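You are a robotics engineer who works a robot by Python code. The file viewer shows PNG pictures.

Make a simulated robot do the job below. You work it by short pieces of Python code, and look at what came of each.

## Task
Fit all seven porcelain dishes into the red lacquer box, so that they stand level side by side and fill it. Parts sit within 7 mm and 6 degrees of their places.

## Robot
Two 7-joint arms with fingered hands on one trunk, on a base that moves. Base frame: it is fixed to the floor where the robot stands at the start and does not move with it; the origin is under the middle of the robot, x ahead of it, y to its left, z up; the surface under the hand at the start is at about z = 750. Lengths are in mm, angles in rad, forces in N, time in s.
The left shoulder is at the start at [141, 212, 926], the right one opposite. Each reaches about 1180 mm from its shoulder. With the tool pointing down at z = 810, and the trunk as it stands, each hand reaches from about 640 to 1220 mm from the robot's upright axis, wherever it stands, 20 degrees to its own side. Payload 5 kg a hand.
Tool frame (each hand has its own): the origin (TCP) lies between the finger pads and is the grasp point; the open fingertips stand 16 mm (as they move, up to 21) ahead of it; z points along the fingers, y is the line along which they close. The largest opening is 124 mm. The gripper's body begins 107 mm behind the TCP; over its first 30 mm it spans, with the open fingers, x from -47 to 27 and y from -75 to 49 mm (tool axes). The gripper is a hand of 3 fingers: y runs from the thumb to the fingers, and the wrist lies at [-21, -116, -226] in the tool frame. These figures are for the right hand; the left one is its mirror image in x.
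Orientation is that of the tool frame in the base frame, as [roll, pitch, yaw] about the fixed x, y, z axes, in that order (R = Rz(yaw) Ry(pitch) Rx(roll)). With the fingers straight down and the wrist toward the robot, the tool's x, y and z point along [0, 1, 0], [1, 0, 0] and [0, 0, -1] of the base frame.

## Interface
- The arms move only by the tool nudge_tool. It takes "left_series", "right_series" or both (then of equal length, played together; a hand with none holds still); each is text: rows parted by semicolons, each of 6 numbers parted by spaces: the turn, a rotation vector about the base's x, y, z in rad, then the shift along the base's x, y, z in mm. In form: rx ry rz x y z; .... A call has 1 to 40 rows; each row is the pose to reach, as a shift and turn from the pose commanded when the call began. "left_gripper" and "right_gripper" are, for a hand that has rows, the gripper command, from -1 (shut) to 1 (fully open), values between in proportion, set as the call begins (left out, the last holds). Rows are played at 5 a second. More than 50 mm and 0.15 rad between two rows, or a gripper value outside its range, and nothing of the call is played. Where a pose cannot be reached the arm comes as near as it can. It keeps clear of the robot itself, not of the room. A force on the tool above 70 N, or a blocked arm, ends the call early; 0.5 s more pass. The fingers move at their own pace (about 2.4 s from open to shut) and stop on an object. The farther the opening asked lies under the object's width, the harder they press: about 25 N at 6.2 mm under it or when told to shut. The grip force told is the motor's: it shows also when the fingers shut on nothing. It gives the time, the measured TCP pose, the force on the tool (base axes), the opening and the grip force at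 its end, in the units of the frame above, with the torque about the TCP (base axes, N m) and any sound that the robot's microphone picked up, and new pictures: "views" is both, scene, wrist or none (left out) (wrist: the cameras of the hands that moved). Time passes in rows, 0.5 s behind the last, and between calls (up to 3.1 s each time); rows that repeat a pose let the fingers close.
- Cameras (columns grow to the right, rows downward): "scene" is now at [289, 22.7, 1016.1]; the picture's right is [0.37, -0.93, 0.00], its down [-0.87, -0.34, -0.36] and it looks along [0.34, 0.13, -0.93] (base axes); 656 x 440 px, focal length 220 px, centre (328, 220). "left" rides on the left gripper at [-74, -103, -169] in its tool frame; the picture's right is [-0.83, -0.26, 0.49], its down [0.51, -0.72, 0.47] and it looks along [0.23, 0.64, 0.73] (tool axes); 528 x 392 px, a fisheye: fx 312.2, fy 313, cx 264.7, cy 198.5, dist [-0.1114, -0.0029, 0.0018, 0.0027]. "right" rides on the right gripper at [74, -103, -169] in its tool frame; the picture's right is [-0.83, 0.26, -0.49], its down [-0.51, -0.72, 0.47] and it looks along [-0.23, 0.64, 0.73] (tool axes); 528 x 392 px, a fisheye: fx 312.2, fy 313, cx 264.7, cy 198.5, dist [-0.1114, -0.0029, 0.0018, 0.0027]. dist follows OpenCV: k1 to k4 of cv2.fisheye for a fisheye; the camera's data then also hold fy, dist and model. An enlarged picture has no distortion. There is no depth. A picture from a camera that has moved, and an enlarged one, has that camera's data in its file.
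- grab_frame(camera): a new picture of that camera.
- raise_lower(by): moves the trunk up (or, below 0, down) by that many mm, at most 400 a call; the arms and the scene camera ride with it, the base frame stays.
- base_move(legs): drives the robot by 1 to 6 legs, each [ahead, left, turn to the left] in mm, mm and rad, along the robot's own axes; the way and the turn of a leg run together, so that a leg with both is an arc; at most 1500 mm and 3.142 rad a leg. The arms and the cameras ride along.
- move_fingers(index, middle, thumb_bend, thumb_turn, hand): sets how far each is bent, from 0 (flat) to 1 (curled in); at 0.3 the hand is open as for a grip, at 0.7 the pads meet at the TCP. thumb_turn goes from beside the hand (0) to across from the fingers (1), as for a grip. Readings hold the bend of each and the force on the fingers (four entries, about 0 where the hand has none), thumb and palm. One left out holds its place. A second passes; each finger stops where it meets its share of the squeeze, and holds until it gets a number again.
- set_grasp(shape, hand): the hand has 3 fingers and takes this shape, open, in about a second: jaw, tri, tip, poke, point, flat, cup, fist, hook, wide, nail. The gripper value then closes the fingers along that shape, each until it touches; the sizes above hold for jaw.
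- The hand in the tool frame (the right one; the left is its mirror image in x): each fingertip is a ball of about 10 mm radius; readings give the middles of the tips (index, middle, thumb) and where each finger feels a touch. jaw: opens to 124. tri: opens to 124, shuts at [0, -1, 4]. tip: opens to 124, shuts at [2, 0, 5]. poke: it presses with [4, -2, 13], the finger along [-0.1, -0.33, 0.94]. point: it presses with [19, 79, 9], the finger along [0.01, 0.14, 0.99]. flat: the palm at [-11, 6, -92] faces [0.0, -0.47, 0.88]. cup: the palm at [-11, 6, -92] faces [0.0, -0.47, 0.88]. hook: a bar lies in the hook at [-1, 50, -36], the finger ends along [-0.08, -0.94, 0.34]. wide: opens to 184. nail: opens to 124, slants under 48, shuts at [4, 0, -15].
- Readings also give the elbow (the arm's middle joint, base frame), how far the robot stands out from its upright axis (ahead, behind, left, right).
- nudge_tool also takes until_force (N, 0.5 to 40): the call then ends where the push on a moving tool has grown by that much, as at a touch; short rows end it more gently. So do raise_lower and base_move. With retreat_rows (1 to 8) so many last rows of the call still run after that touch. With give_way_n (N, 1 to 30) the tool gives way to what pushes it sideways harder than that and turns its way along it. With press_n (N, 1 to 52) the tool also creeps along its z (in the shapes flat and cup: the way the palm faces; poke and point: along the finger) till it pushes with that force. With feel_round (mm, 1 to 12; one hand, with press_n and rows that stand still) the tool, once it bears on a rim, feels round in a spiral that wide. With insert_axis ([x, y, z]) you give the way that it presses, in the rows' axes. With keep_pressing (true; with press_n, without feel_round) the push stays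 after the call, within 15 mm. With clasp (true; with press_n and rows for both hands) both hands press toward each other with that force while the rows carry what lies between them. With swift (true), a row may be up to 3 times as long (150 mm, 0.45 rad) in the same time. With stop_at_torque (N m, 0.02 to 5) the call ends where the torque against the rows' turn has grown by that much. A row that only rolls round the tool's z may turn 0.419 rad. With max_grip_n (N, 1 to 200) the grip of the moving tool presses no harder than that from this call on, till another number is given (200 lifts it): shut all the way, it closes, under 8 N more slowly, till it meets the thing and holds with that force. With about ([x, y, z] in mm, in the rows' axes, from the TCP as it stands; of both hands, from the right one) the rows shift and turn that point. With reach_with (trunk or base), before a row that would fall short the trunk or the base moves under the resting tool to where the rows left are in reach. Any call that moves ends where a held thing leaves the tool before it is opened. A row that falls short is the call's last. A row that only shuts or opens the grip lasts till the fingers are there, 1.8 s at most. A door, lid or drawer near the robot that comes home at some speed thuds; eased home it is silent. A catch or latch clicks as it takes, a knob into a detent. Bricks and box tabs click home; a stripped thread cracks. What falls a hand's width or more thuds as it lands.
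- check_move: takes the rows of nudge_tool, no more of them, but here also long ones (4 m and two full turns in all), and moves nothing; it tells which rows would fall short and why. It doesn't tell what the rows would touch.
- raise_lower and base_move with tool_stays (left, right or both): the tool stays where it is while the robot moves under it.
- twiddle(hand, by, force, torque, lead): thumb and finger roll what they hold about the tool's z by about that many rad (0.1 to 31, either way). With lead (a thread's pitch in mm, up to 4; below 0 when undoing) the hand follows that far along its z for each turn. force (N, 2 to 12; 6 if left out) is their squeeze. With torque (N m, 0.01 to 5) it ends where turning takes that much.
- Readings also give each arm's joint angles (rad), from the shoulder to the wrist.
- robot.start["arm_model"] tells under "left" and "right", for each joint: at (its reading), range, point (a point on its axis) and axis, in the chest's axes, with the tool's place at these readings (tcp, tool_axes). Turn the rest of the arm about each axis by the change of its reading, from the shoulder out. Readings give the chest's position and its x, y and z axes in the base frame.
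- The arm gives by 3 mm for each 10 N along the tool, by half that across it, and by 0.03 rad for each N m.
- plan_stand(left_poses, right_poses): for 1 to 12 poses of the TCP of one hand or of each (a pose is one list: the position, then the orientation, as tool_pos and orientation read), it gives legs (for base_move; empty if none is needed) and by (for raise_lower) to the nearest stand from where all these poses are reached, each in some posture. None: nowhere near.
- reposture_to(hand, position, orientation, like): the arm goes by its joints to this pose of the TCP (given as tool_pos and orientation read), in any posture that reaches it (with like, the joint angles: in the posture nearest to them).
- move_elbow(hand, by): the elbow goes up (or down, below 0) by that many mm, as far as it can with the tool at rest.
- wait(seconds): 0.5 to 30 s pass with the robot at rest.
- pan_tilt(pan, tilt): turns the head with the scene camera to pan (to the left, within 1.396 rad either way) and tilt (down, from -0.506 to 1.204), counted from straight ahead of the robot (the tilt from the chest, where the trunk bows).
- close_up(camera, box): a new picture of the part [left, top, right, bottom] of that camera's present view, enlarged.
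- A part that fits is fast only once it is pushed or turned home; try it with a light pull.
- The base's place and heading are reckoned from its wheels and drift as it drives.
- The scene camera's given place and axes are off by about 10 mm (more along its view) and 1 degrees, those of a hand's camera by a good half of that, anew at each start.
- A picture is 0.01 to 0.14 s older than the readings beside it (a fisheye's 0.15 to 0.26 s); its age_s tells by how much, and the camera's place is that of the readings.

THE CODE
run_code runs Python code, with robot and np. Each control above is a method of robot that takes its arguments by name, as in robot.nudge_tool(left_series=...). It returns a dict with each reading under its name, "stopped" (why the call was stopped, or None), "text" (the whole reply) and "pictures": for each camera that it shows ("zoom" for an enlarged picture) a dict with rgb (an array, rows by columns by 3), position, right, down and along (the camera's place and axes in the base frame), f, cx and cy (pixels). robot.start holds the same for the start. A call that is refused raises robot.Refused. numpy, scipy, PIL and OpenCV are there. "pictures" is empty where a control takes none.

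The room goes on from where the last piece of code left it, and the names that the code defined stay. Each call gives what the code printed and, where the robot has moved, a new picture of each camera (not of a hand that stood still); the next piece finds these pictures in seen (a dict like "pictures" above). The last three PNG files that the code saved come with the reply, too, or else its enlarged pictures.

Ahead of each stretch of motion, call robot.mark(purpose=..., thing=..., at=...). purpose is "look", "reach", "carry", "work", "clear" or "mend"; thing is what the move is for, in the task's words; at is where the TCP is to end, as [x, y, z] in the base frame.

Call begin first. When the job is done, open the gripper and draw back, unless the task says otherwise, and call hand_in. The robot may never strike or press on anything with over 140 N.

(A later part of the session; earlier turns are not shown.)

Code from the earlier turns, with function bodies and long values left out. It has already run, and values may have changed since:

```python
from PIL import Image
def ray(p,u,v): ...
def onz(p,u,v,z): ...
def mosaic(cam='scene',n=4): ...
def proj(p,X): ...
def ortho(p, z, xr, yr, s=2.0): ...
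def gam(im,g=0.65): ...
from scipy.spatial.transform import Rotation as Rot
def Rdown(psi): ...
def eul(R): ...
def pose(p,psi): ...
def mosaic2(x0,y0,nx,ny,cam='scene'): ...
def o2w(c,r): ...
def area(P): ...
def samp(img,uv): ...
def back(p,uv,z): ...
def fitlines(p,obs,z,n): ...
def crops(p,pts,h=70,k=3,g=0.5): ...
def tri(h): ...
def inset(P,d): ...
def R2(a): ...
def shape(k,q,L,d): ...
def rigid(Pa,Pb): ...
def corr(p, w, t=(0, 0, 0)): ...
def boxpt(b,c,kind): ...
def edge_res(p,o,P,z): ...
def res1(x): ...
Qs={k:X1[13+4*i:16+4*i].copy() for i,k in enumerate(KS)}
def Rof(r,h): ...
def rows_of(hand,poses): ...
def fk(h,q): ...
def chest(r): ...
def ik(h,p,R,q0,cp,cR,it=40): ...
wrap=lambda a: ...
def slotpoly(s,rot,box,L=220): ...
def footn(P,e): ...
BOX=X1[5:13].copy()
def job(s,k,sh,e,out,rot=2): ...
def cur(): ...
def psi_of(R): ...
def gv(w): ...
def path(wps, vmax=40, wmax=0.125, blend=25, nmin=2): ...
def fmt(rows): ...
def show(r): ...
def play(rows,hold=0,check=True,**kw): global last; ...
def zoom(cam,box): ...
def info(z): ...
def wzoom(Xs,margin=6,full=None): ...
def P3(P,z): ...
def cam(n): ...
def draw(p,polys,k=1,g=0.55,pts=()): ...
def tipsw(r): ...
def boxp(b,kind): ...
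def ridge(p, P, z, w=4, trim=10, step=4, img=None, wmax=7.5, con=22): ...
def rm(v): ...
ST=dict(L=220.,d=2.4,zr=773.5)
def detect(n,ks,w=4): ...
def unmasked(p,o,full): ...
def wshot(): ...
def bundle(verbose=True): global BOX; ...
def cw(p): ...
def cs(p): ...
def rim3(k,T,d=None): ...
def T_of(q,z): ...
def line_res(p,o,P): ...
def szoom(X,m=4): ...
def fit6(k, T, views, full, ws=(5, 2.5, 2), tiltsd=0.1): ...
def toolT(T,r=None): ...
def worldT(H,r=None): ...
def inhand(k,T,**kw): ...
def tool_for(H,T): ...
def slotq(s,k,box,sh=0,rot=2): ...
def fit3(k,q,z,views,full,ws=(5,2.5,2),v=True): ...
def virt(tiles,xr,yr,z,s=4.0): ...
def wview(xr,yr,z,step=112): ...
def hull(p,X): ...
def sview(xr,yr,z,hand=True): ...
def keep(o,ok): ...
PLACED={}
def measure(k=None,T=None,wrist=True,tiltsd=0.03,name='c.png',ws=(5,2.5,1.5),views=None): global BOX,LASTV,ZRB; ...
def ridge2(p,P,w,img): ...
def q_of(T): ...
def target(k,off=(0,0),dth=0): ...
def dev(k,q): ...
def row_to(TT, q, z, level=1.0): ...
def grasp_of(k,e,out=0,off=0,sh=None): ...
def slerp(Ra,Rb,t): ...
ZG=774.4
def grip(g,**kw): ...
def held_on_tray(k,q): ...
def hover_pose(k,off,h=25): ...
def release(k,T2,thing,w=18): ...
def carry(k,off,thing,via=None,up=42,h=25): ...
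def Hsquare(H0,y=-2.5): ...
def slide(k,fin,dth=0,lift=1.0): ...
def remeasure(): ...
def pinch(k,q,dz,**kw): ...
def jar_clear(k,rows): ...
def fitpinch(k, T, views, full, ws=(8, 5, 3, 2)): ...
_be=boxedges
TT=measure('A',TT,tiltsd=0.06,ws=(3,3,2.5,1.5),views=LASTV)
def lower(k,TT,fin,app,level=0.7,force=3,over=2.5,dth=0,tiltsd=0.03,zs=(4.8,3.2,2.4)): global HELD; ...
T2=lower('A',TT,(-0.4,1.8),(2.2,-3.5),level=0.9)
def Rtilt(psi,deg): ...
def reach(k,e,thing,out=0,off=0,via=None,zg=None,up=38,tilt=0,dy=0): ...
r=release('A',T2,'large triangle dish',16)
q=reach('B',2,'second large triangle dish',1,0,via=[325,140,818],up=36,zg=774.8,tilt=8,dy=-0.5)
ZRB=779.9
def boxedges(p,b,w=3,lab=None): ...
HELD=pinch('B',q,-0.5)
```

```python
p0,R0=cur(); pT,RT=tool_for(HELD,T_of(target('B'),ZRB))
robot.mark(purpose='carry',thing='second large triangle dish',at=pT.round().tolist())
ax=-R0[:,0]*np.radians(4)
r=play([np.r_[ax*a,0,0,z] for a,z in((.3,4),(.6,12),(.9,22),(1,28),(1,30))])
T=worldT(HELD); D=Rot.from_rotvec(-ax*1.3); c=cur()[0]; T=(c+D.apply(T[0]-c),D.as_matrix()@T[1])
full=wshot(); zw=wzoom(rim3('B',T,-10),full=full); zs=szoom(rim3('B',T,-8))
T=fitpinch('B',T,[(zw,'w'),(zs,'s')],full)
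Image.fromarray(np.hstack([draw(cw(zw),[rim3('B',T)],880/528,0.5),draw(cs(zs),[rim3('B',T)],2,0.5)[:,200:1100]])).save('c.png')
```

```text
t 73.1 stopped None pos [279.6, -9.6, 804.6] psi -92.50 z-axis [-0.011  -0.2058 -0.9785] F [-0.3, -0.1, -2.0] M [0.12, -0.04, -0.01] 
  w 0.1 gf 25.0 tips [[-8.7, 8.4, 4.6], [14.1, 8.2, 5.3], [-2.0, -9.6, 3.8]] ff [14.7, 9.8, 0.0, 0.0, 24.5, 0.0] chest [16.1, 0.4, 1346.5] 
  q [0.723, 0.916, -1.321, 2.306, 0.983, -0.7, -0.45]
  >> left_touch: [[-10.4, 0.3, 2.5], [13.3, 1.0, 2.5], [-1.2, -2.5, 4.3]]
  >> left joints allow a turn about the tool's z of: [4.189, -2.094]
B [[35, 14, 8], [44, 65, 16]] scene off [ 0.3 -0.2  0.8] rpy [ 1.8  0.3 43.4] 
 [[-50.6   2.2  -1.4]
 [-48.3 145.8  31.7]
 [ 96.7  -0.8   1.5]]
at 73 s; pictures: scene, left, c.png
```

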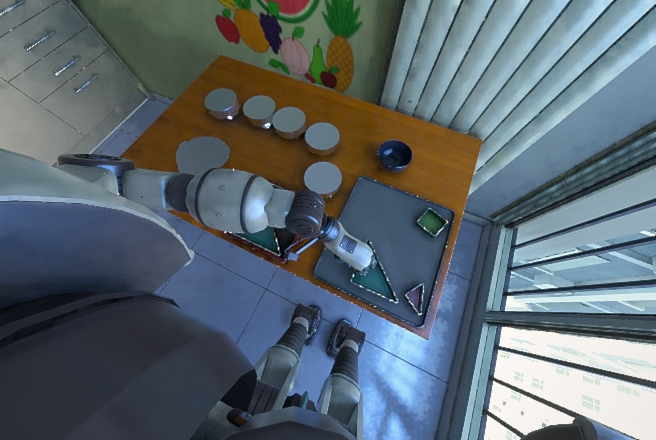

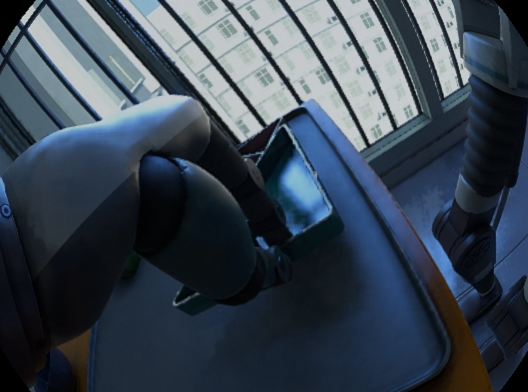

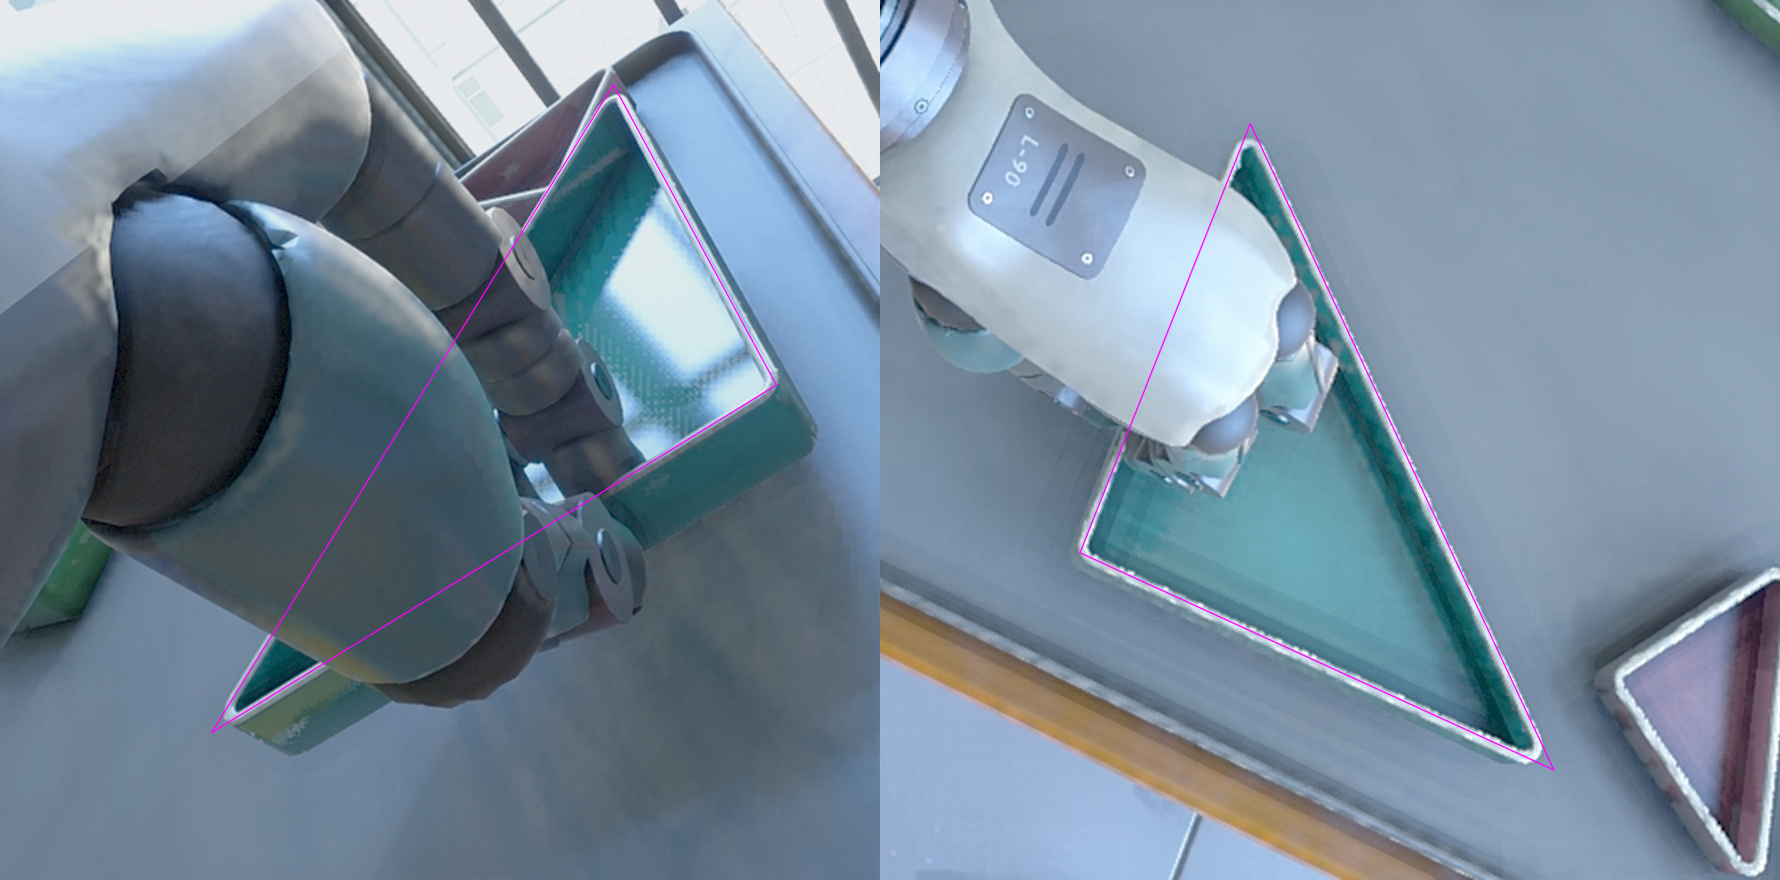

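```python
HELD=toolT(T)
pT,RT=tool_for(HELD,T_of(target('B',(2,3)),ZRB+29)); p0,R0=cur(); print(pT,np.degrees(psi_of(RT)),RT[:,2])
wps=[(p0+[6,25,16],slerp(R0,RT,.08)),(pT+[-8,-25,12],slerp(R0,RT,.92)),(pT,RT)]
rows=path(wps,vmax=30,wmax=0.09,blend=20); print(len(rows),min(jar_clear('B',rows)))
assert min(jar_clear('B',rows))>10
r=play(rows,hold=1)
TT=measure('B',worldT(HELD),tiltsd=0.06,ws=(5,4,2.5,1.5)); print(rim3('B',toolT(TT)).round(1))
```

```text
[368.21324166 277.7107207  808.25322624] -138.94265739045449 [-0.1527162  -0.16543373 -0.97432512]
13 13
t 76.3 stopped None pos [367.8, 276.5, 807.3] psi -138.98 z-axis [-0.1547 -0.1686 -0.9735] F [-0.6, 0.5, -1.5] M [0.07, -0.03, -0.01] 
  w 0.6 gf 24.9 tips [[-7.0, 9.2, 4.4], [13.5, 7.5, 4.1], [-0.3, -8.8, 2.8]] ff [14.3, 9.6, 0.1, 0.1, 23.9, 0.0] chest [16.0, 0.4, 1346.8] 
  q [1.004, 1.154, -1.316, 1.885, 1.983, -1.365, -1.927]
  >> left_touch: [[-8.0, 2.0, 2.7], [13.8, -0.4, 1.4], [-0.5, -2.2, 4.8]]
  >> left joints allow a turn about the tool's z of: [1.745, -1.396]
n [(0, 'held', 68), (0, 'it', 42), (0, 'ot', 74), (0, 'M', 51), (0, 'P', 97), (0, 'S1', 62), (0, 'A', 108), (1, 'held', 21), (1, 'ot', 153), (1, 'M', 101), (1, 'P', 98), (1, 'S1', 64), (1, 'A', 103)]
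cam d [0.  0.  0.1] [-0.16  0.07  0.  ] [ 0.4 -0.4  2.2] box [331.6 316.5] -2.88 moved [0.2 1.5] ZRB 779.7
 placed M ([1.3, 0.9], 0.01)
 placed P ([1.9, 0.9], 0.11)
 placed S1 ([0.6, 1.5], 0.05)
 placed A ([0.4, 2.7], 0.21)
 held B [325.  244.5 803.4] rpy [ 3.57 -0.71 -2.76] sd [0.7  0.65 0.46] [0.63 0.5  0.15] rim z [807.8 800.  802.6] dev ([-3.0, 1.1], 0.14)
[[-54.4   5.   -0.7]
 [-52.4 146.5  40.4]
 [ 92.7   0.6   7.3]]
at 76 s; pictures: scene, left, c.png
```

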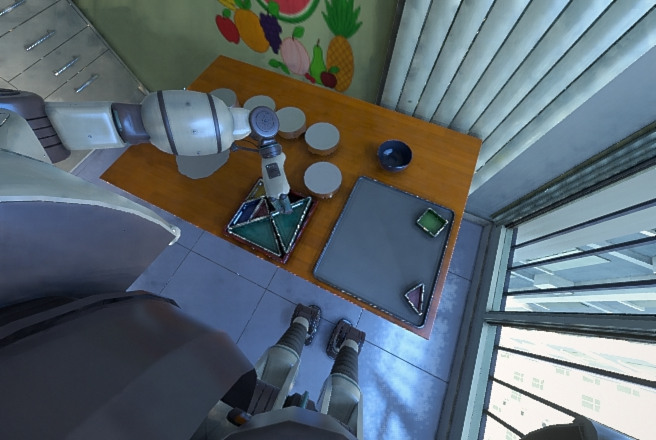

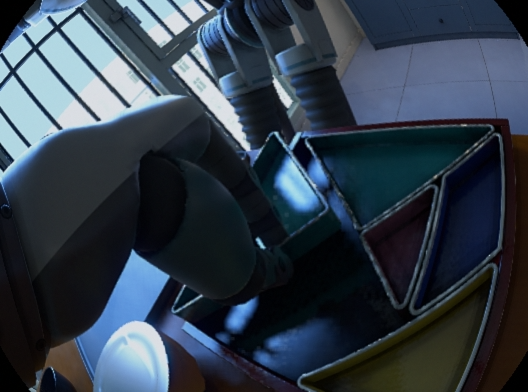

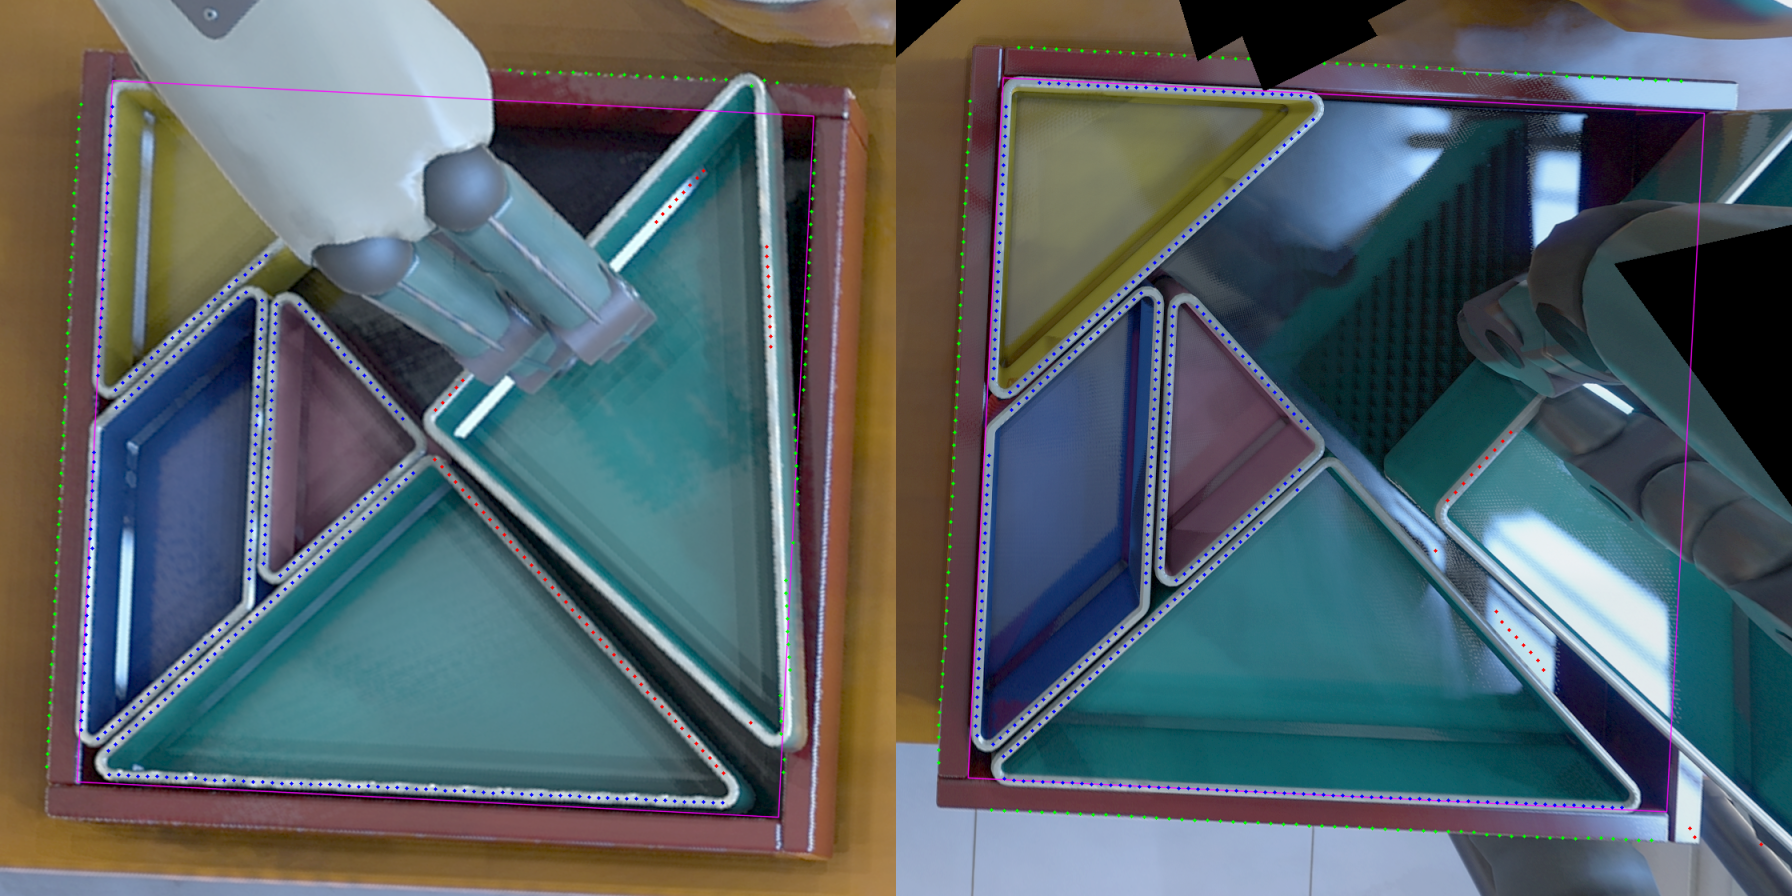

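```python
def turned(T,deg,axis='z'):
    c=cur()[0]; D=Rot.from_euler(axis,np.radians(deg)); return (c+D.apply(T[0]-c),D.as_matrix()@T[1])
Tg=turned(worldT(HELD),5.5)
TT=measure('B',Tg,tiltsd=0.06,ws=(5,4,2.5,1.5),views=LASTV); print(rim3('B',toolT(TT)).round(1))
```

```text
n [(0, 'held', 131), (0, 'it', 20), (0, 'ot', 71), (0, 'M', 51), (0, 'P', 97), (0, 'S1', 62), (0, 'A', 151), (1, 'held', 42), (1, 'ot', 155), (1, 'M', 101), (1, 'P', 98), (1, 'S1', 64), (1, 'A', 130)]
cam d [-0.1 -0.   0.3] [-0.1  -0.05  0.11] [1.  0.2 1.9] box [331.1 316.4] -2.93 moved [-0.5 -0. ] ZRB 779.9
 placed M ([1.2, 0.9], -0.05)
 placed P ([1.9, 0.9], 0.09)
 placed S1 ([0.6, 1.5], 0.02)
 placed A ([0.7, 2.6], 0.33)
 held B [333.6 239.7 806.8] rpy [ 0.75 -1.07  2.17] sd [0.66 0.64 0.5 ] [0.5  0.36 0.11] rim z [807.8 804.4 808.3] dev ([6.5, -3.2], 5.11)
[[-49.1   6.   -0.3]
 [-34.3 147.9  36.6]
 [ 97.4  -9.2  -0.7]]
at 76 s; pictures: c.png
```

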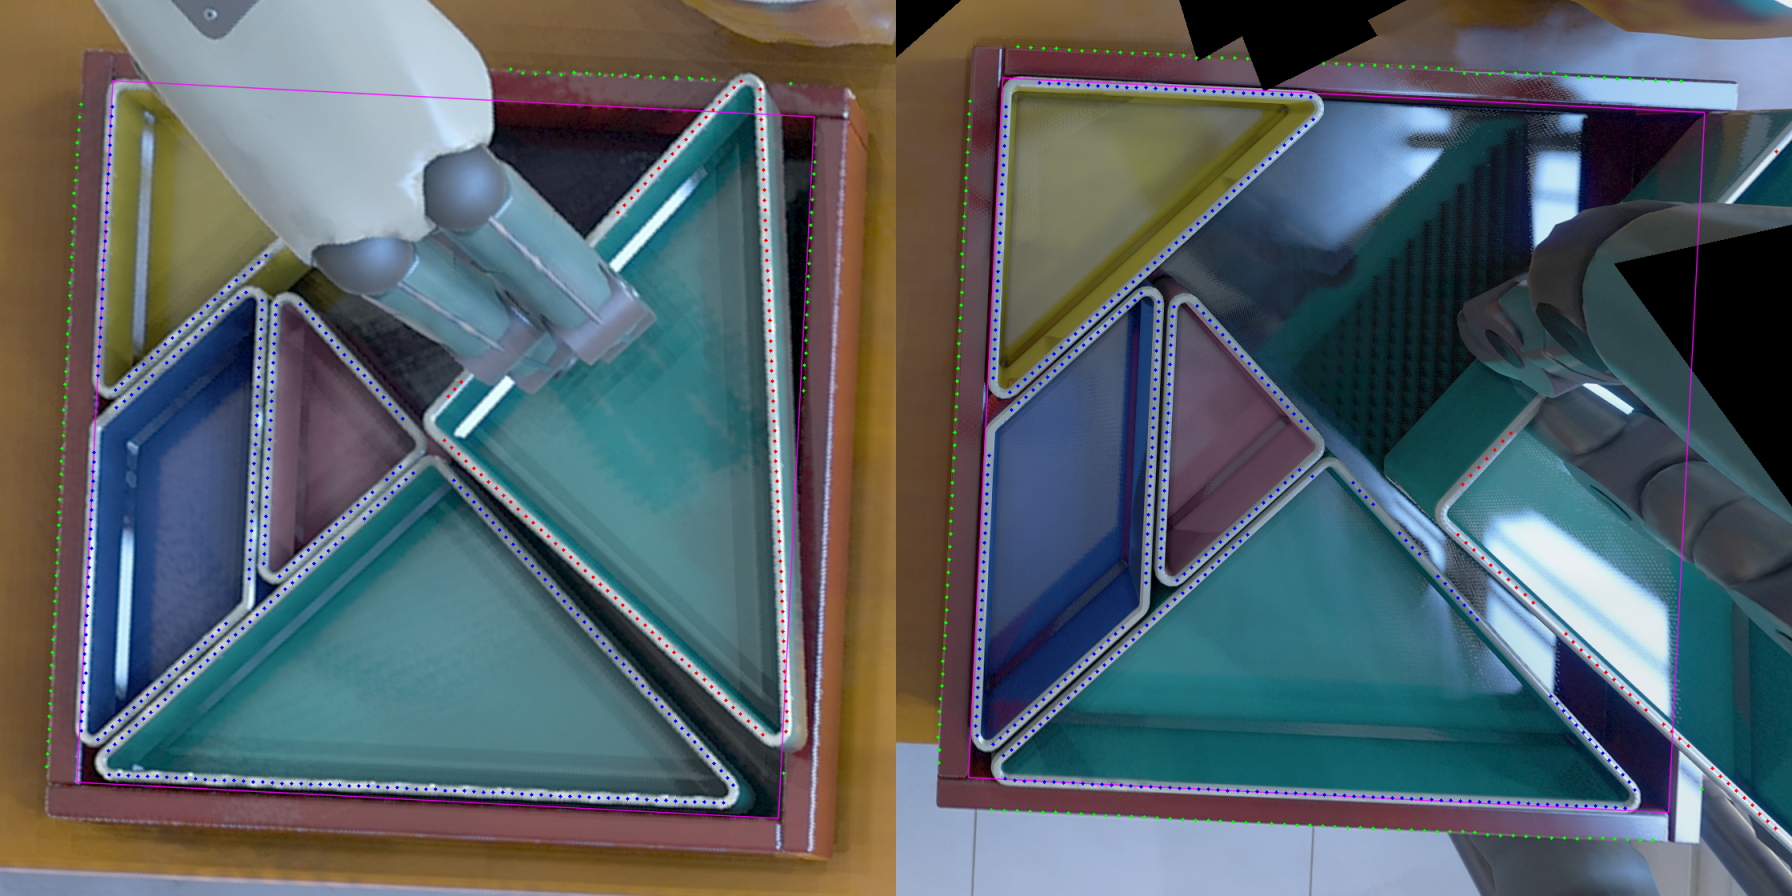

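```python
HELD=toolT(TT)
end=row_to(TT,target('B',(1.5,2.5)),ZRB+24.5,1.0); print(end.round(3))
r=play([end*a for a in(0.1,0.35,0.65,0.9,1,1)])
TT=measure('B',worldT(HELD),tiltsd=0.06,ws=(4,3,2.5,1.5)); print(rim3('B',toolT(TT)).round(1))
```

```text
[-0.013  0.019 -0.089 -1.537  2.724 -3.618]
t 77.5 stopped None pos [366.1, 281.6, 804.9] psi -144.29 z-axis [-0.1881 -0.1581 -0.9693] F [0.0, 0.0, -1.7] M [0.03, -0.07, 0.01] 
  w 0.2 gf 25.0 tips [[-10.0, 9.5, 3.8], [13.5, 7.5, 4.1], [-0.6, -9.1, 3.6]] ff [14.0, 10.0, 0.0, 0.0, 23.9, 0.0] chest [16.1, 0.4, 1346.8] 
  q [1.014, 1.126, -1.323, 1.859, 1.972, -1.445, -1.976]
  >> left_touch: [[-10.2, 1.7, 2.0], [14.1, 0.0, 1.4], [-0.2, -1.4, 4.7]]
  >> left joints allow a turn about the tool's z of: [1.571, -1.571]
n [(0, 'held', 131), (0, 'it', 49), (0, 'ot', 75), (0, 'M', 48), (0, 'P', 95), (0, 'S1', 61), (0, 'A', 107), (1, 'held', 41), (1, 'ot', 155), (1, 'M', 101), (1, 'P', 98), (1, 'S1', 64), (1, 'A', 100)]
cam d [-0.1 -0.   0.4] [-0.09  0.   -0.28] [ 1.2  0.  -0. ] box [330.5 315.7] -2.92 moved [-0.6 -0.7] ZRB 780.2
 placed M ([1.4, 0.9], -0.09)
 placed P ([2.2, 1.0], 0.04)
 placed S1 ([1.0, 1.6], 0.02)
 placed A ([1.0, 2.7], 0.21)
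 held B [326.8 248.  805.4] rpy [-0.02  0.39 -4.62] sd [0.66 0.61 0.3 ] [0.42 0.29 0.12] rim z [805.4 806.1 804.7] dev ([-0.2, 5.5], -1.7)
[[-49.    6.2   0.2]
 [-37.6 148.8  35.7]
 [ 97.9  -5.6   0.6]]
at 78 s; pictures: scene, left, c.png
```

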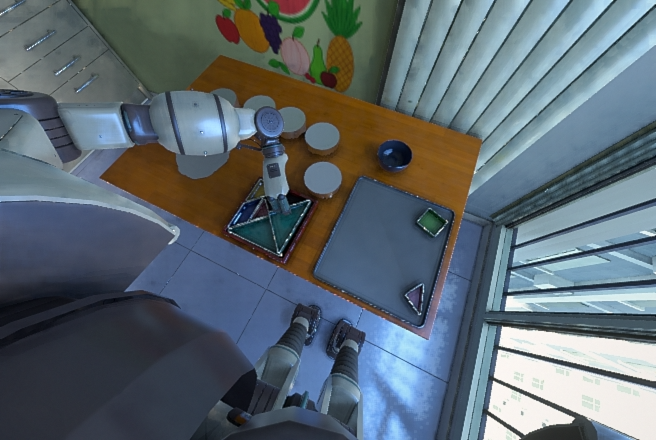

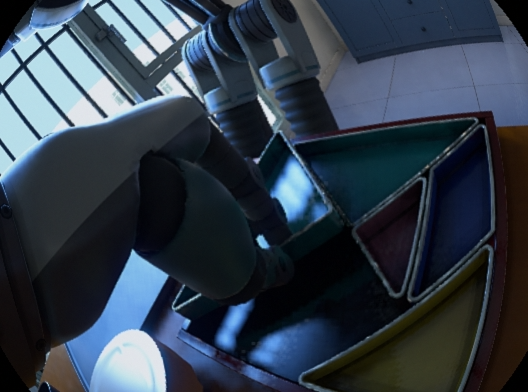

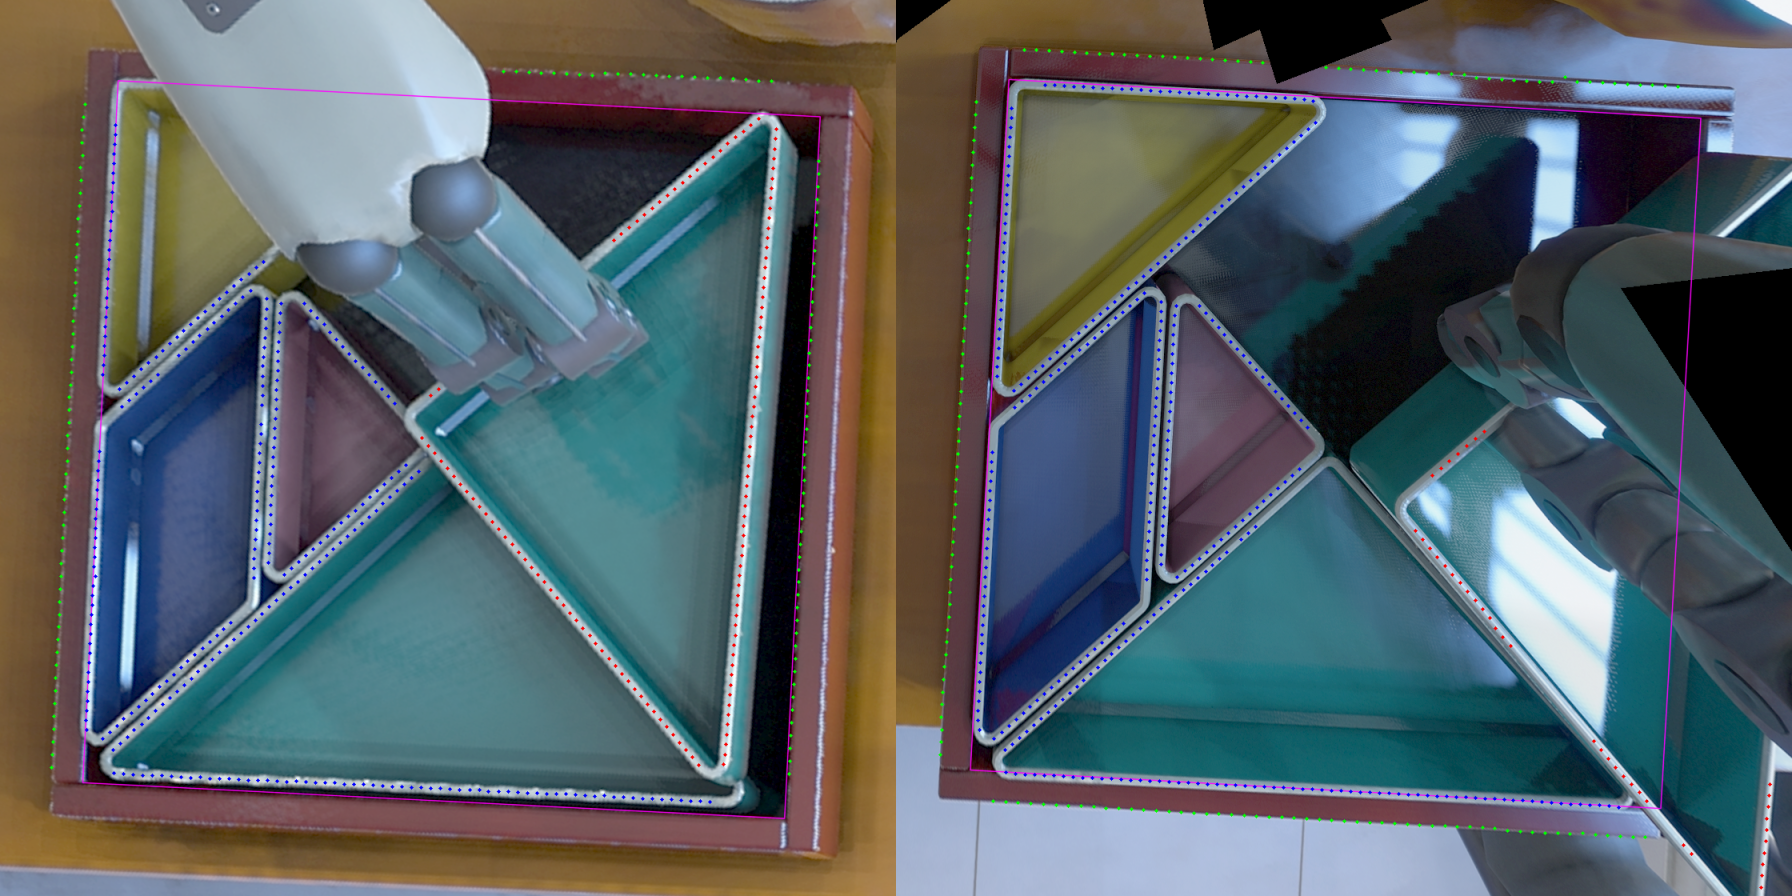

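```python
HELD=toolT(TT)
e1=row_to(TT,target('B',(3.5,3)),ZRB+23.5,0.8)
rows=[e1*0.25,e1*0.65,e1]
fin=np.array([-2,-0.3]); app=np.array([3.5,3])
for a,z in [(1,21.5),(1,18),(1,13.5),(0.95,9),(0.75,5.5),(0.45,3.8),(0.15,3),(0,2.4),(0,1.4),(0,.4),(0,-.6),(0,-1.6),(0,-2.6)]:
    rows.append(row_to(TT,target('B',fin+a*(app-fin)),ZRB+z,0.8))
r=play(rows,until_force=3)
T2=measure('B',worldT(HELD),tiltsd=0.06,ws=(4,3,2.5,1.5))
```

```text
t 81.2 stopped stopped in row 16 (left hand): the force on the tool changed by as much as was asked; the commanded pose now lies on the row's line, as far along as the tool got pos [363.4, 275.9, 780.3] psi -142.57 z-axis [-0.1766 -0.169  -0.9697] F [0.2, 0.4, -1.5] M [0.07, -0.03, 0.0] 
  w 0.2 gf 25.2 tips [[-10.0, 9.5, 3.8], [13.5, 7.5, 4.1], [-0.6, -9.1, 3.6]] ff [13.6, 10.1, 0.1, 0.1, 24.0, 0.0] chest [16.0, 0.5, 1346.8] 
  q [0.976, 1.11, -1.323, 1.833, 1.955, -1.396, -1.986]
  >> left_touch: [[-10.2, 1.9, 2.7], [14.1, 0.3, 3.0], [-0.4, -1.3, 4.9]]
  >> left joints allow a turn about the tool's z of: [1.571, -1.571]
  >> stopped in row 16 (left hand): the force on the tool changed by as much as was asked; the commanded pose now lies on the row's line, as far along as the tool got
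n [(0, 'held', 131), (0, 'ot', 76), (0, 'M', 50), (0, 'P', 92), (0, 'S1', 60), (0, 'A', 152), (1, 'held', 39), (1, 'ot', 160), (1, 'M', 101), (1, 'P', 98), (1, 'S1', 62), (1, 'A', 148)]
cam d [-0.1  0.1  0.2] [ 0.01 -0.03  0.14] [ 1.5 -0.7  0.5] box [330.9 317.1] -2.86 moved [0.4 1.4] ZRB 780.0
 placed M ([1.2, 0.7], -0.09)
 placed P ([2.0, 0.8], 0.06)
 placed S1 ([0.7, 1.3], -0.02)
 placed A ([0.8, 2.2], 0.21)
 held B [324.8 242.6 780.4] rpy [-0.66  0.08 -2.4 ] sd [0.67 0.62 0.28] [0.31 0.19 0.09] rim z [779.6 780.9 780.7] dev ([-2.4, -1.4], 0.46)
at 81 s; pictures: scene, left, c.png
```

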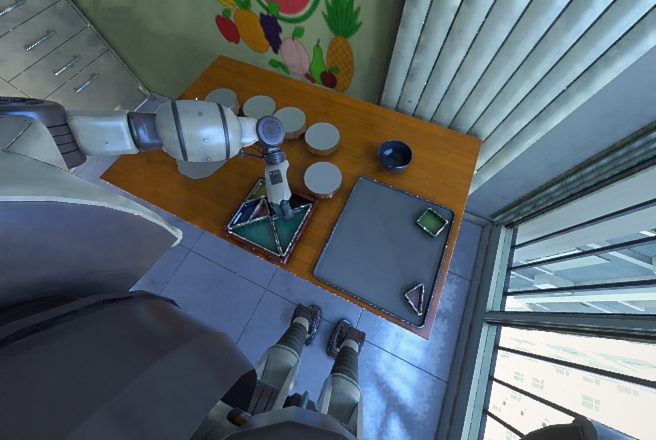

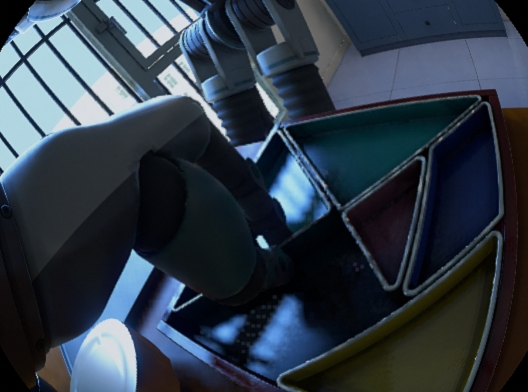

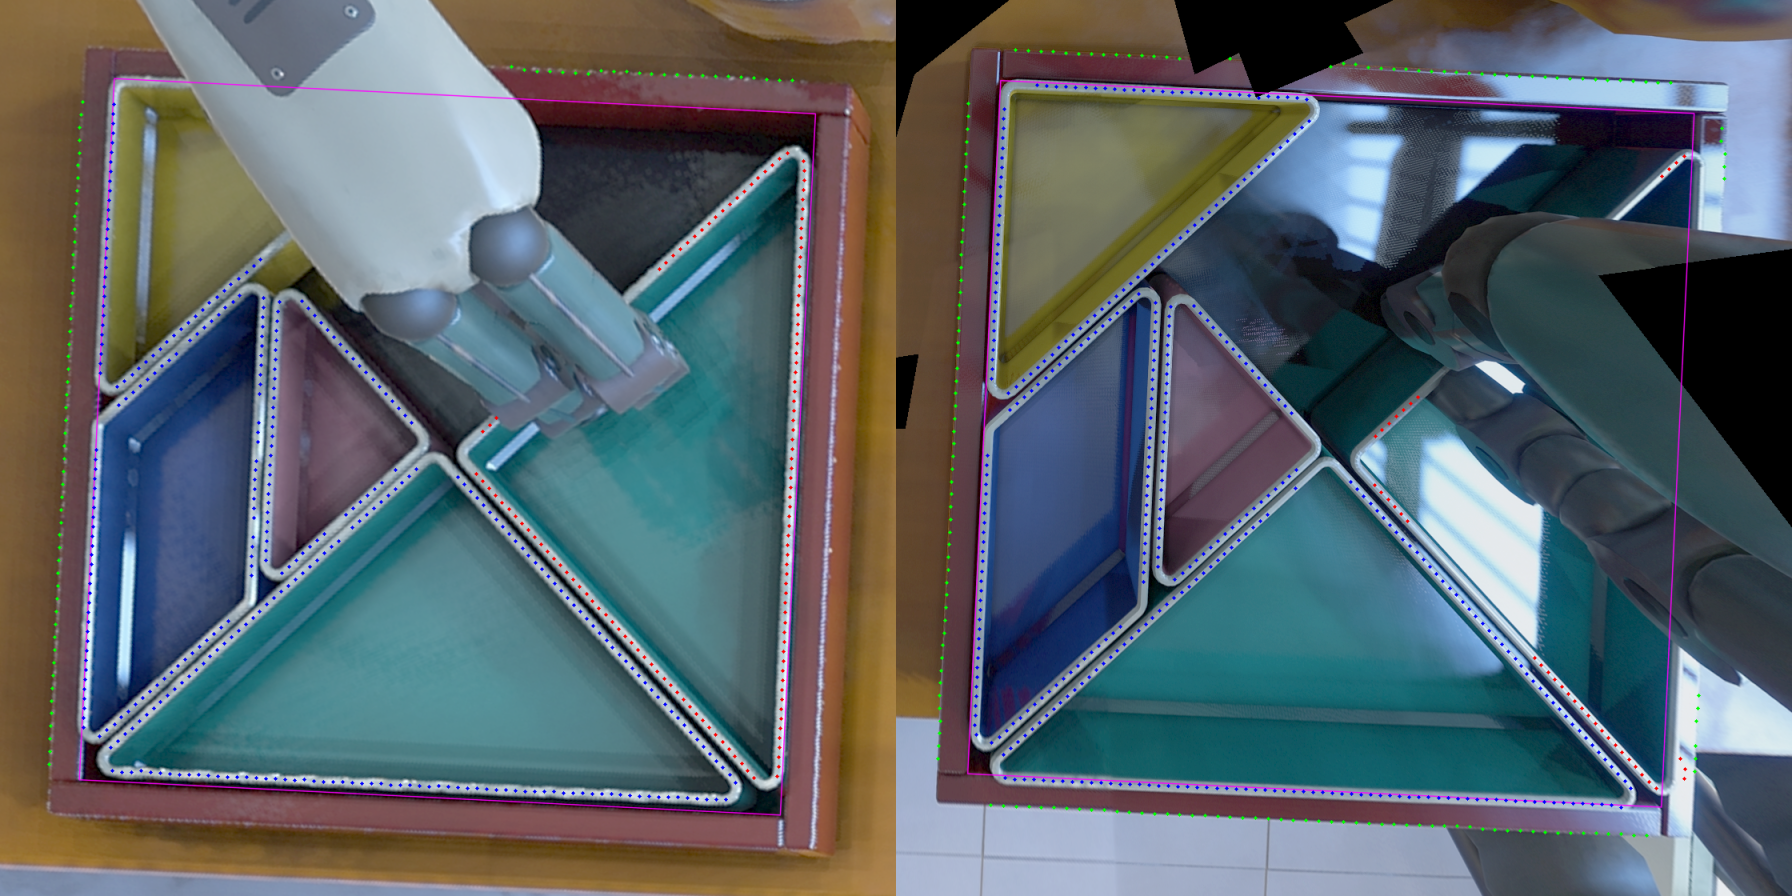

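```python
r=release('B',T2,'second large triangle dish',10)
assert r['left_gripper_width']>5
def reach(k,e,thing,out=0,off=0,via=None,zg=None,up=38,tilt=0,dy=0,w=None,frac=.6):
    g,pg=grasp_of(k,e,out,off); p0,R0=cur(); Rg=Rtilt(pg,tilt); zg=zg or ZG; g=g+dy*Rdown(pg)[:2,1]
    robot.mark(purpose='reach',thing=thing,at=np.r_[g,zg].round().tolist())
    wp=[(p0+[0,0,up],R0)]+([(via,slerp(R0,Rg,frac))] if via is not None else [])+[(np.r_[g,zg+40],Rg),(np.r_[g,zg],Rg)]
    rows=path(wp,vmax=38,blend=14); print('to',g.round(1),np.degrees(pg).round(1),(rows[[0,1,2,-4,-3,-2,-1],3:]+p0).round().tolist())
    r=play(rows,**({'left_gripper':gv(w)} if w else {}))
    full=wshot(); zw=wzoom(rim3(k,T_of(Qs[k],ST['zr']),-10),full=full)
    q=fit3(k,Qs[k],ST['zr'],[(zw,'w')],full); print(rim3(k,toolT(T_of(q,ST['zr']))).round(1)); return q
remeasure()
q=reach('Q',1,'square dish',0,-13,via=[410,40,826],up=40,zg=774.3,w=17,frac=.5)
```

```text
t 82.4 stopped None pos [363.1, 275.7, 780.7] psi -142.57 z-axis [-0.1782 -0.1701 -0.9692] F [-0.4, -0.8, -0.4] M [0.01, -0.02, 0.01] 
  w 11.9 gf 0.0 tips [[-9.3, 13.3, 3.8], [14.0, 13.3, 3.7], [-0.5, -15.5, 3.5]] ff [0.0, 0.1, 0.1, 0.0, 0.4, 0.1] chest [15.8, 0.3, 1346.8] 
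  q [0.976, 1.11, -1.323, 1.833, 1.957, -1.398, -1.988]
  >> left_mean force: [0.04, 0.24, 0.42]
  >> left_touch: [-, -, [-6.7, -17.6, 15.6]]
  >> right_mean force: [-0.39, -0.21, -0.08]
  >> left joints allow a turn about the tool's z of: [1.571, -1.571]
n [(0, 'ot', 84), (0, 'M', 59), (0, 'P', 95), (0, 'S1', 63), (0, 'A', 153), (0, 'B', 135), (1, 'ot', 162), (1, 'M', 100), (1, 'P', 98), (1, 'S1', 64), (1, 'A', 149), (1, 'B', 37)]
cam d [-0.1  0.1  0.1] [ 0.01 -0.13  0.1 ] [ 0.9 -0.9  1.2] box [331.1 317.3] -2.86 moved [0.2 0.2] ZRB 780.0
 placed M ([1.2, 0.7], -0.08)
 placed P ([2.0, 0.8], 0.06)
 placed S1 ([0.8, 1.4], -0.01)
 placed A ([0.9, 2.2], 0.21)
 placed B ([-2.3, -1.4], 0.46)
to [ 548.6 -221.3] -22.6 [[363.0, 276.0, 791.0], [363.0, 275.0, 815.0], [368.0, 249.0, 821.0], [539.0, -203.0, 815.0], [549.0, -221.0, 801.0], [549.0, -221.0, 782.0], [549.0, -221.0, 774.0]]
t 87.3 stopped None pos [548.8, -221.6, 774.3] psi -22.62 z-axis [ 0.0009  0.0007 -1.    ] F [-0.8, 0.0, 1.7] M [0.04, 0.04, 0.01] 
  w 16.5 gf 0.0 tips [[-8.9, 18.6, 3.7], [14.2, 18.2, 4.8], [0.0, -19.5, 3.3]] ff [0.0, 0.0, 0.0, 0.1, 1.9, 0.0] chest [15.8, 0.2, 1346.7] 
  q [0.806, 0.152, -1.18, 1.73, 0.084, -1.347, 0.853]
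  >> left_touch: [-, -, [-3.7, -23.5, 17.1]]
  >> left joints allow a turn about the tool's z of: [3.84, -1.571]
Q fit3 n [[11, 19, 19, 0]] med 0.04 [ 522.3 -195.3] 157.27
[[ 50.5   2.    0.1]
 [ 50.6 -71.    0. ]
 [-22.4 -71.1  -0. ]
 [-22.5   1.9   0. ]]
at 87 s; pictures: scene, left, c.png
```

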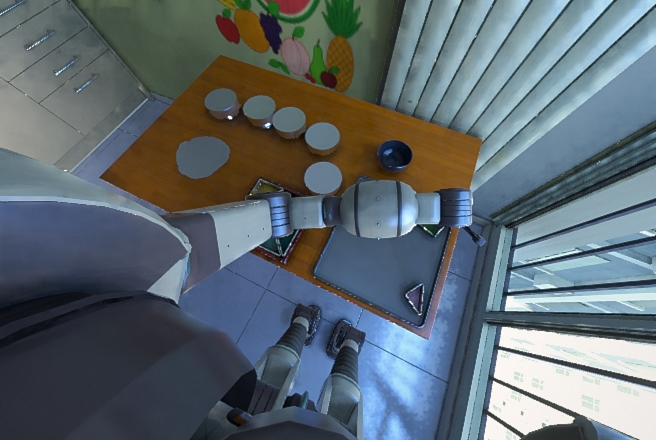

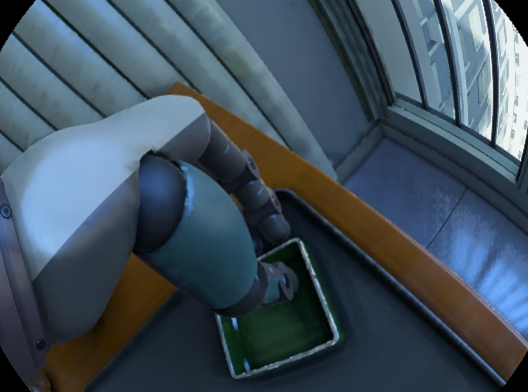

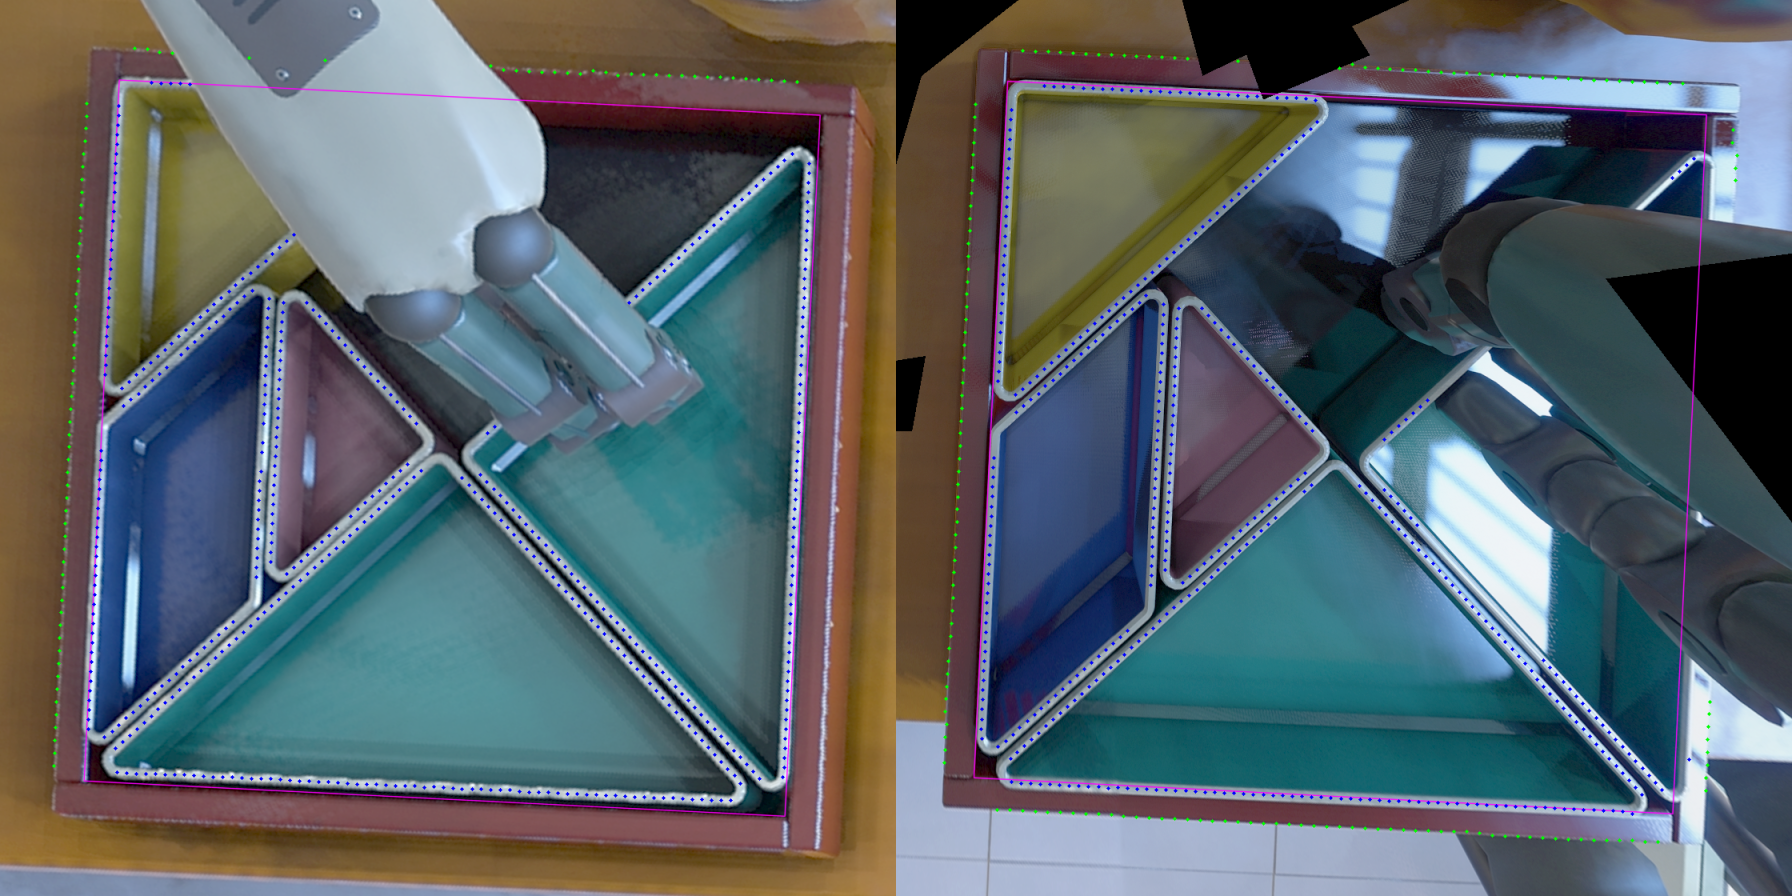

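```python
HELD=pinch('Q',q,0.6)
pT,RT=hover_pose('Q',(2.2,-2.8),26); p0,R0=cur(); print(pT,np.degrees(psi_of(RT)))
wps=[(p0+[0,0,44],R0),([400,90,826],slerp(R0,RT,.6)),([392,215,824],slerp(R0,RT,.9)),(pT+[0,0,12],RT),(pT,RT)]
rows=path(wps,vmax=36,wmax=0.1,blend=22); print(len(rows),jar_clear('Q',rows)); print([round(np.linalg.norm(p0[:2]+r_[3:5]-[515,200])-64) for r_ in rows]); print(robot.check_move(left_series=fmt(rows))['text'])
```

```text
wall y 1.9
t 88.7 stopped None pos [549.8, -221.7, 774.4] psi -22.73 z-axis [ 0.0009  0.0007 -1.    ] F [0.1, 0.8, 1.4] M [-0.04, 0.03, -0.05] 
  w 0.0 gf 24.6 tips [[-7.9, 8.4, 4.8], [14.9, 9.6, 4.8], [0.7, -9.1, 2.3]] ff [14.7, 8.7, 0.1, 0.1, 25.2, 0.0] chest [15.9, 0.4, 1346.6] 
  q [0.806, 0.152, -1.18, 1.728, 0.084, -1.346, 0.852]
  >> left_mean force: [-0.36, 0.02, 2.5]
  >> left_touch: [[-8.0, 2.0, 4.4], [15.2, 1.8, 4.5], [-0.2, -2.7, 5.1]]
  >> right_mean force: [0.09, -0.07, 0.02]
  >> left joints allow a turn about the tool's z of: [3.84, -1.571]
Q fit3 n [[11, 19, 19, 0]] med 0.05 [ 523.  -194.7] 157.69
[[ 51.3   1.    0.2]
 [ 50.8 -71.9   0.1]
 [-22.2 -71.4   0.1]
 [-21.6   1.6   0.1]]
[400.64496953 275.67632814 806.12653545] -48.2838093427698
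19 [280, 279, 251, 220, 190, 162, 135, 112, 92, 73, 55, 40, 24, 17, 23, 38, 55, 65, 65]
[359, 358, 330, 298, 266, 236, 206, 178, 152, 129, 109, 93, 75, 62, 58, 60, 67, 73, 73]
every row is in reach
left fingertips at the last pose, as now bent (base frame): [[400.0, 264.0, 800.0], [418.0, 279.0, 800.0], [395.0, 282.0, 802.0]]
at 89 s; pictures: scene, left, 534_zoom.png
```

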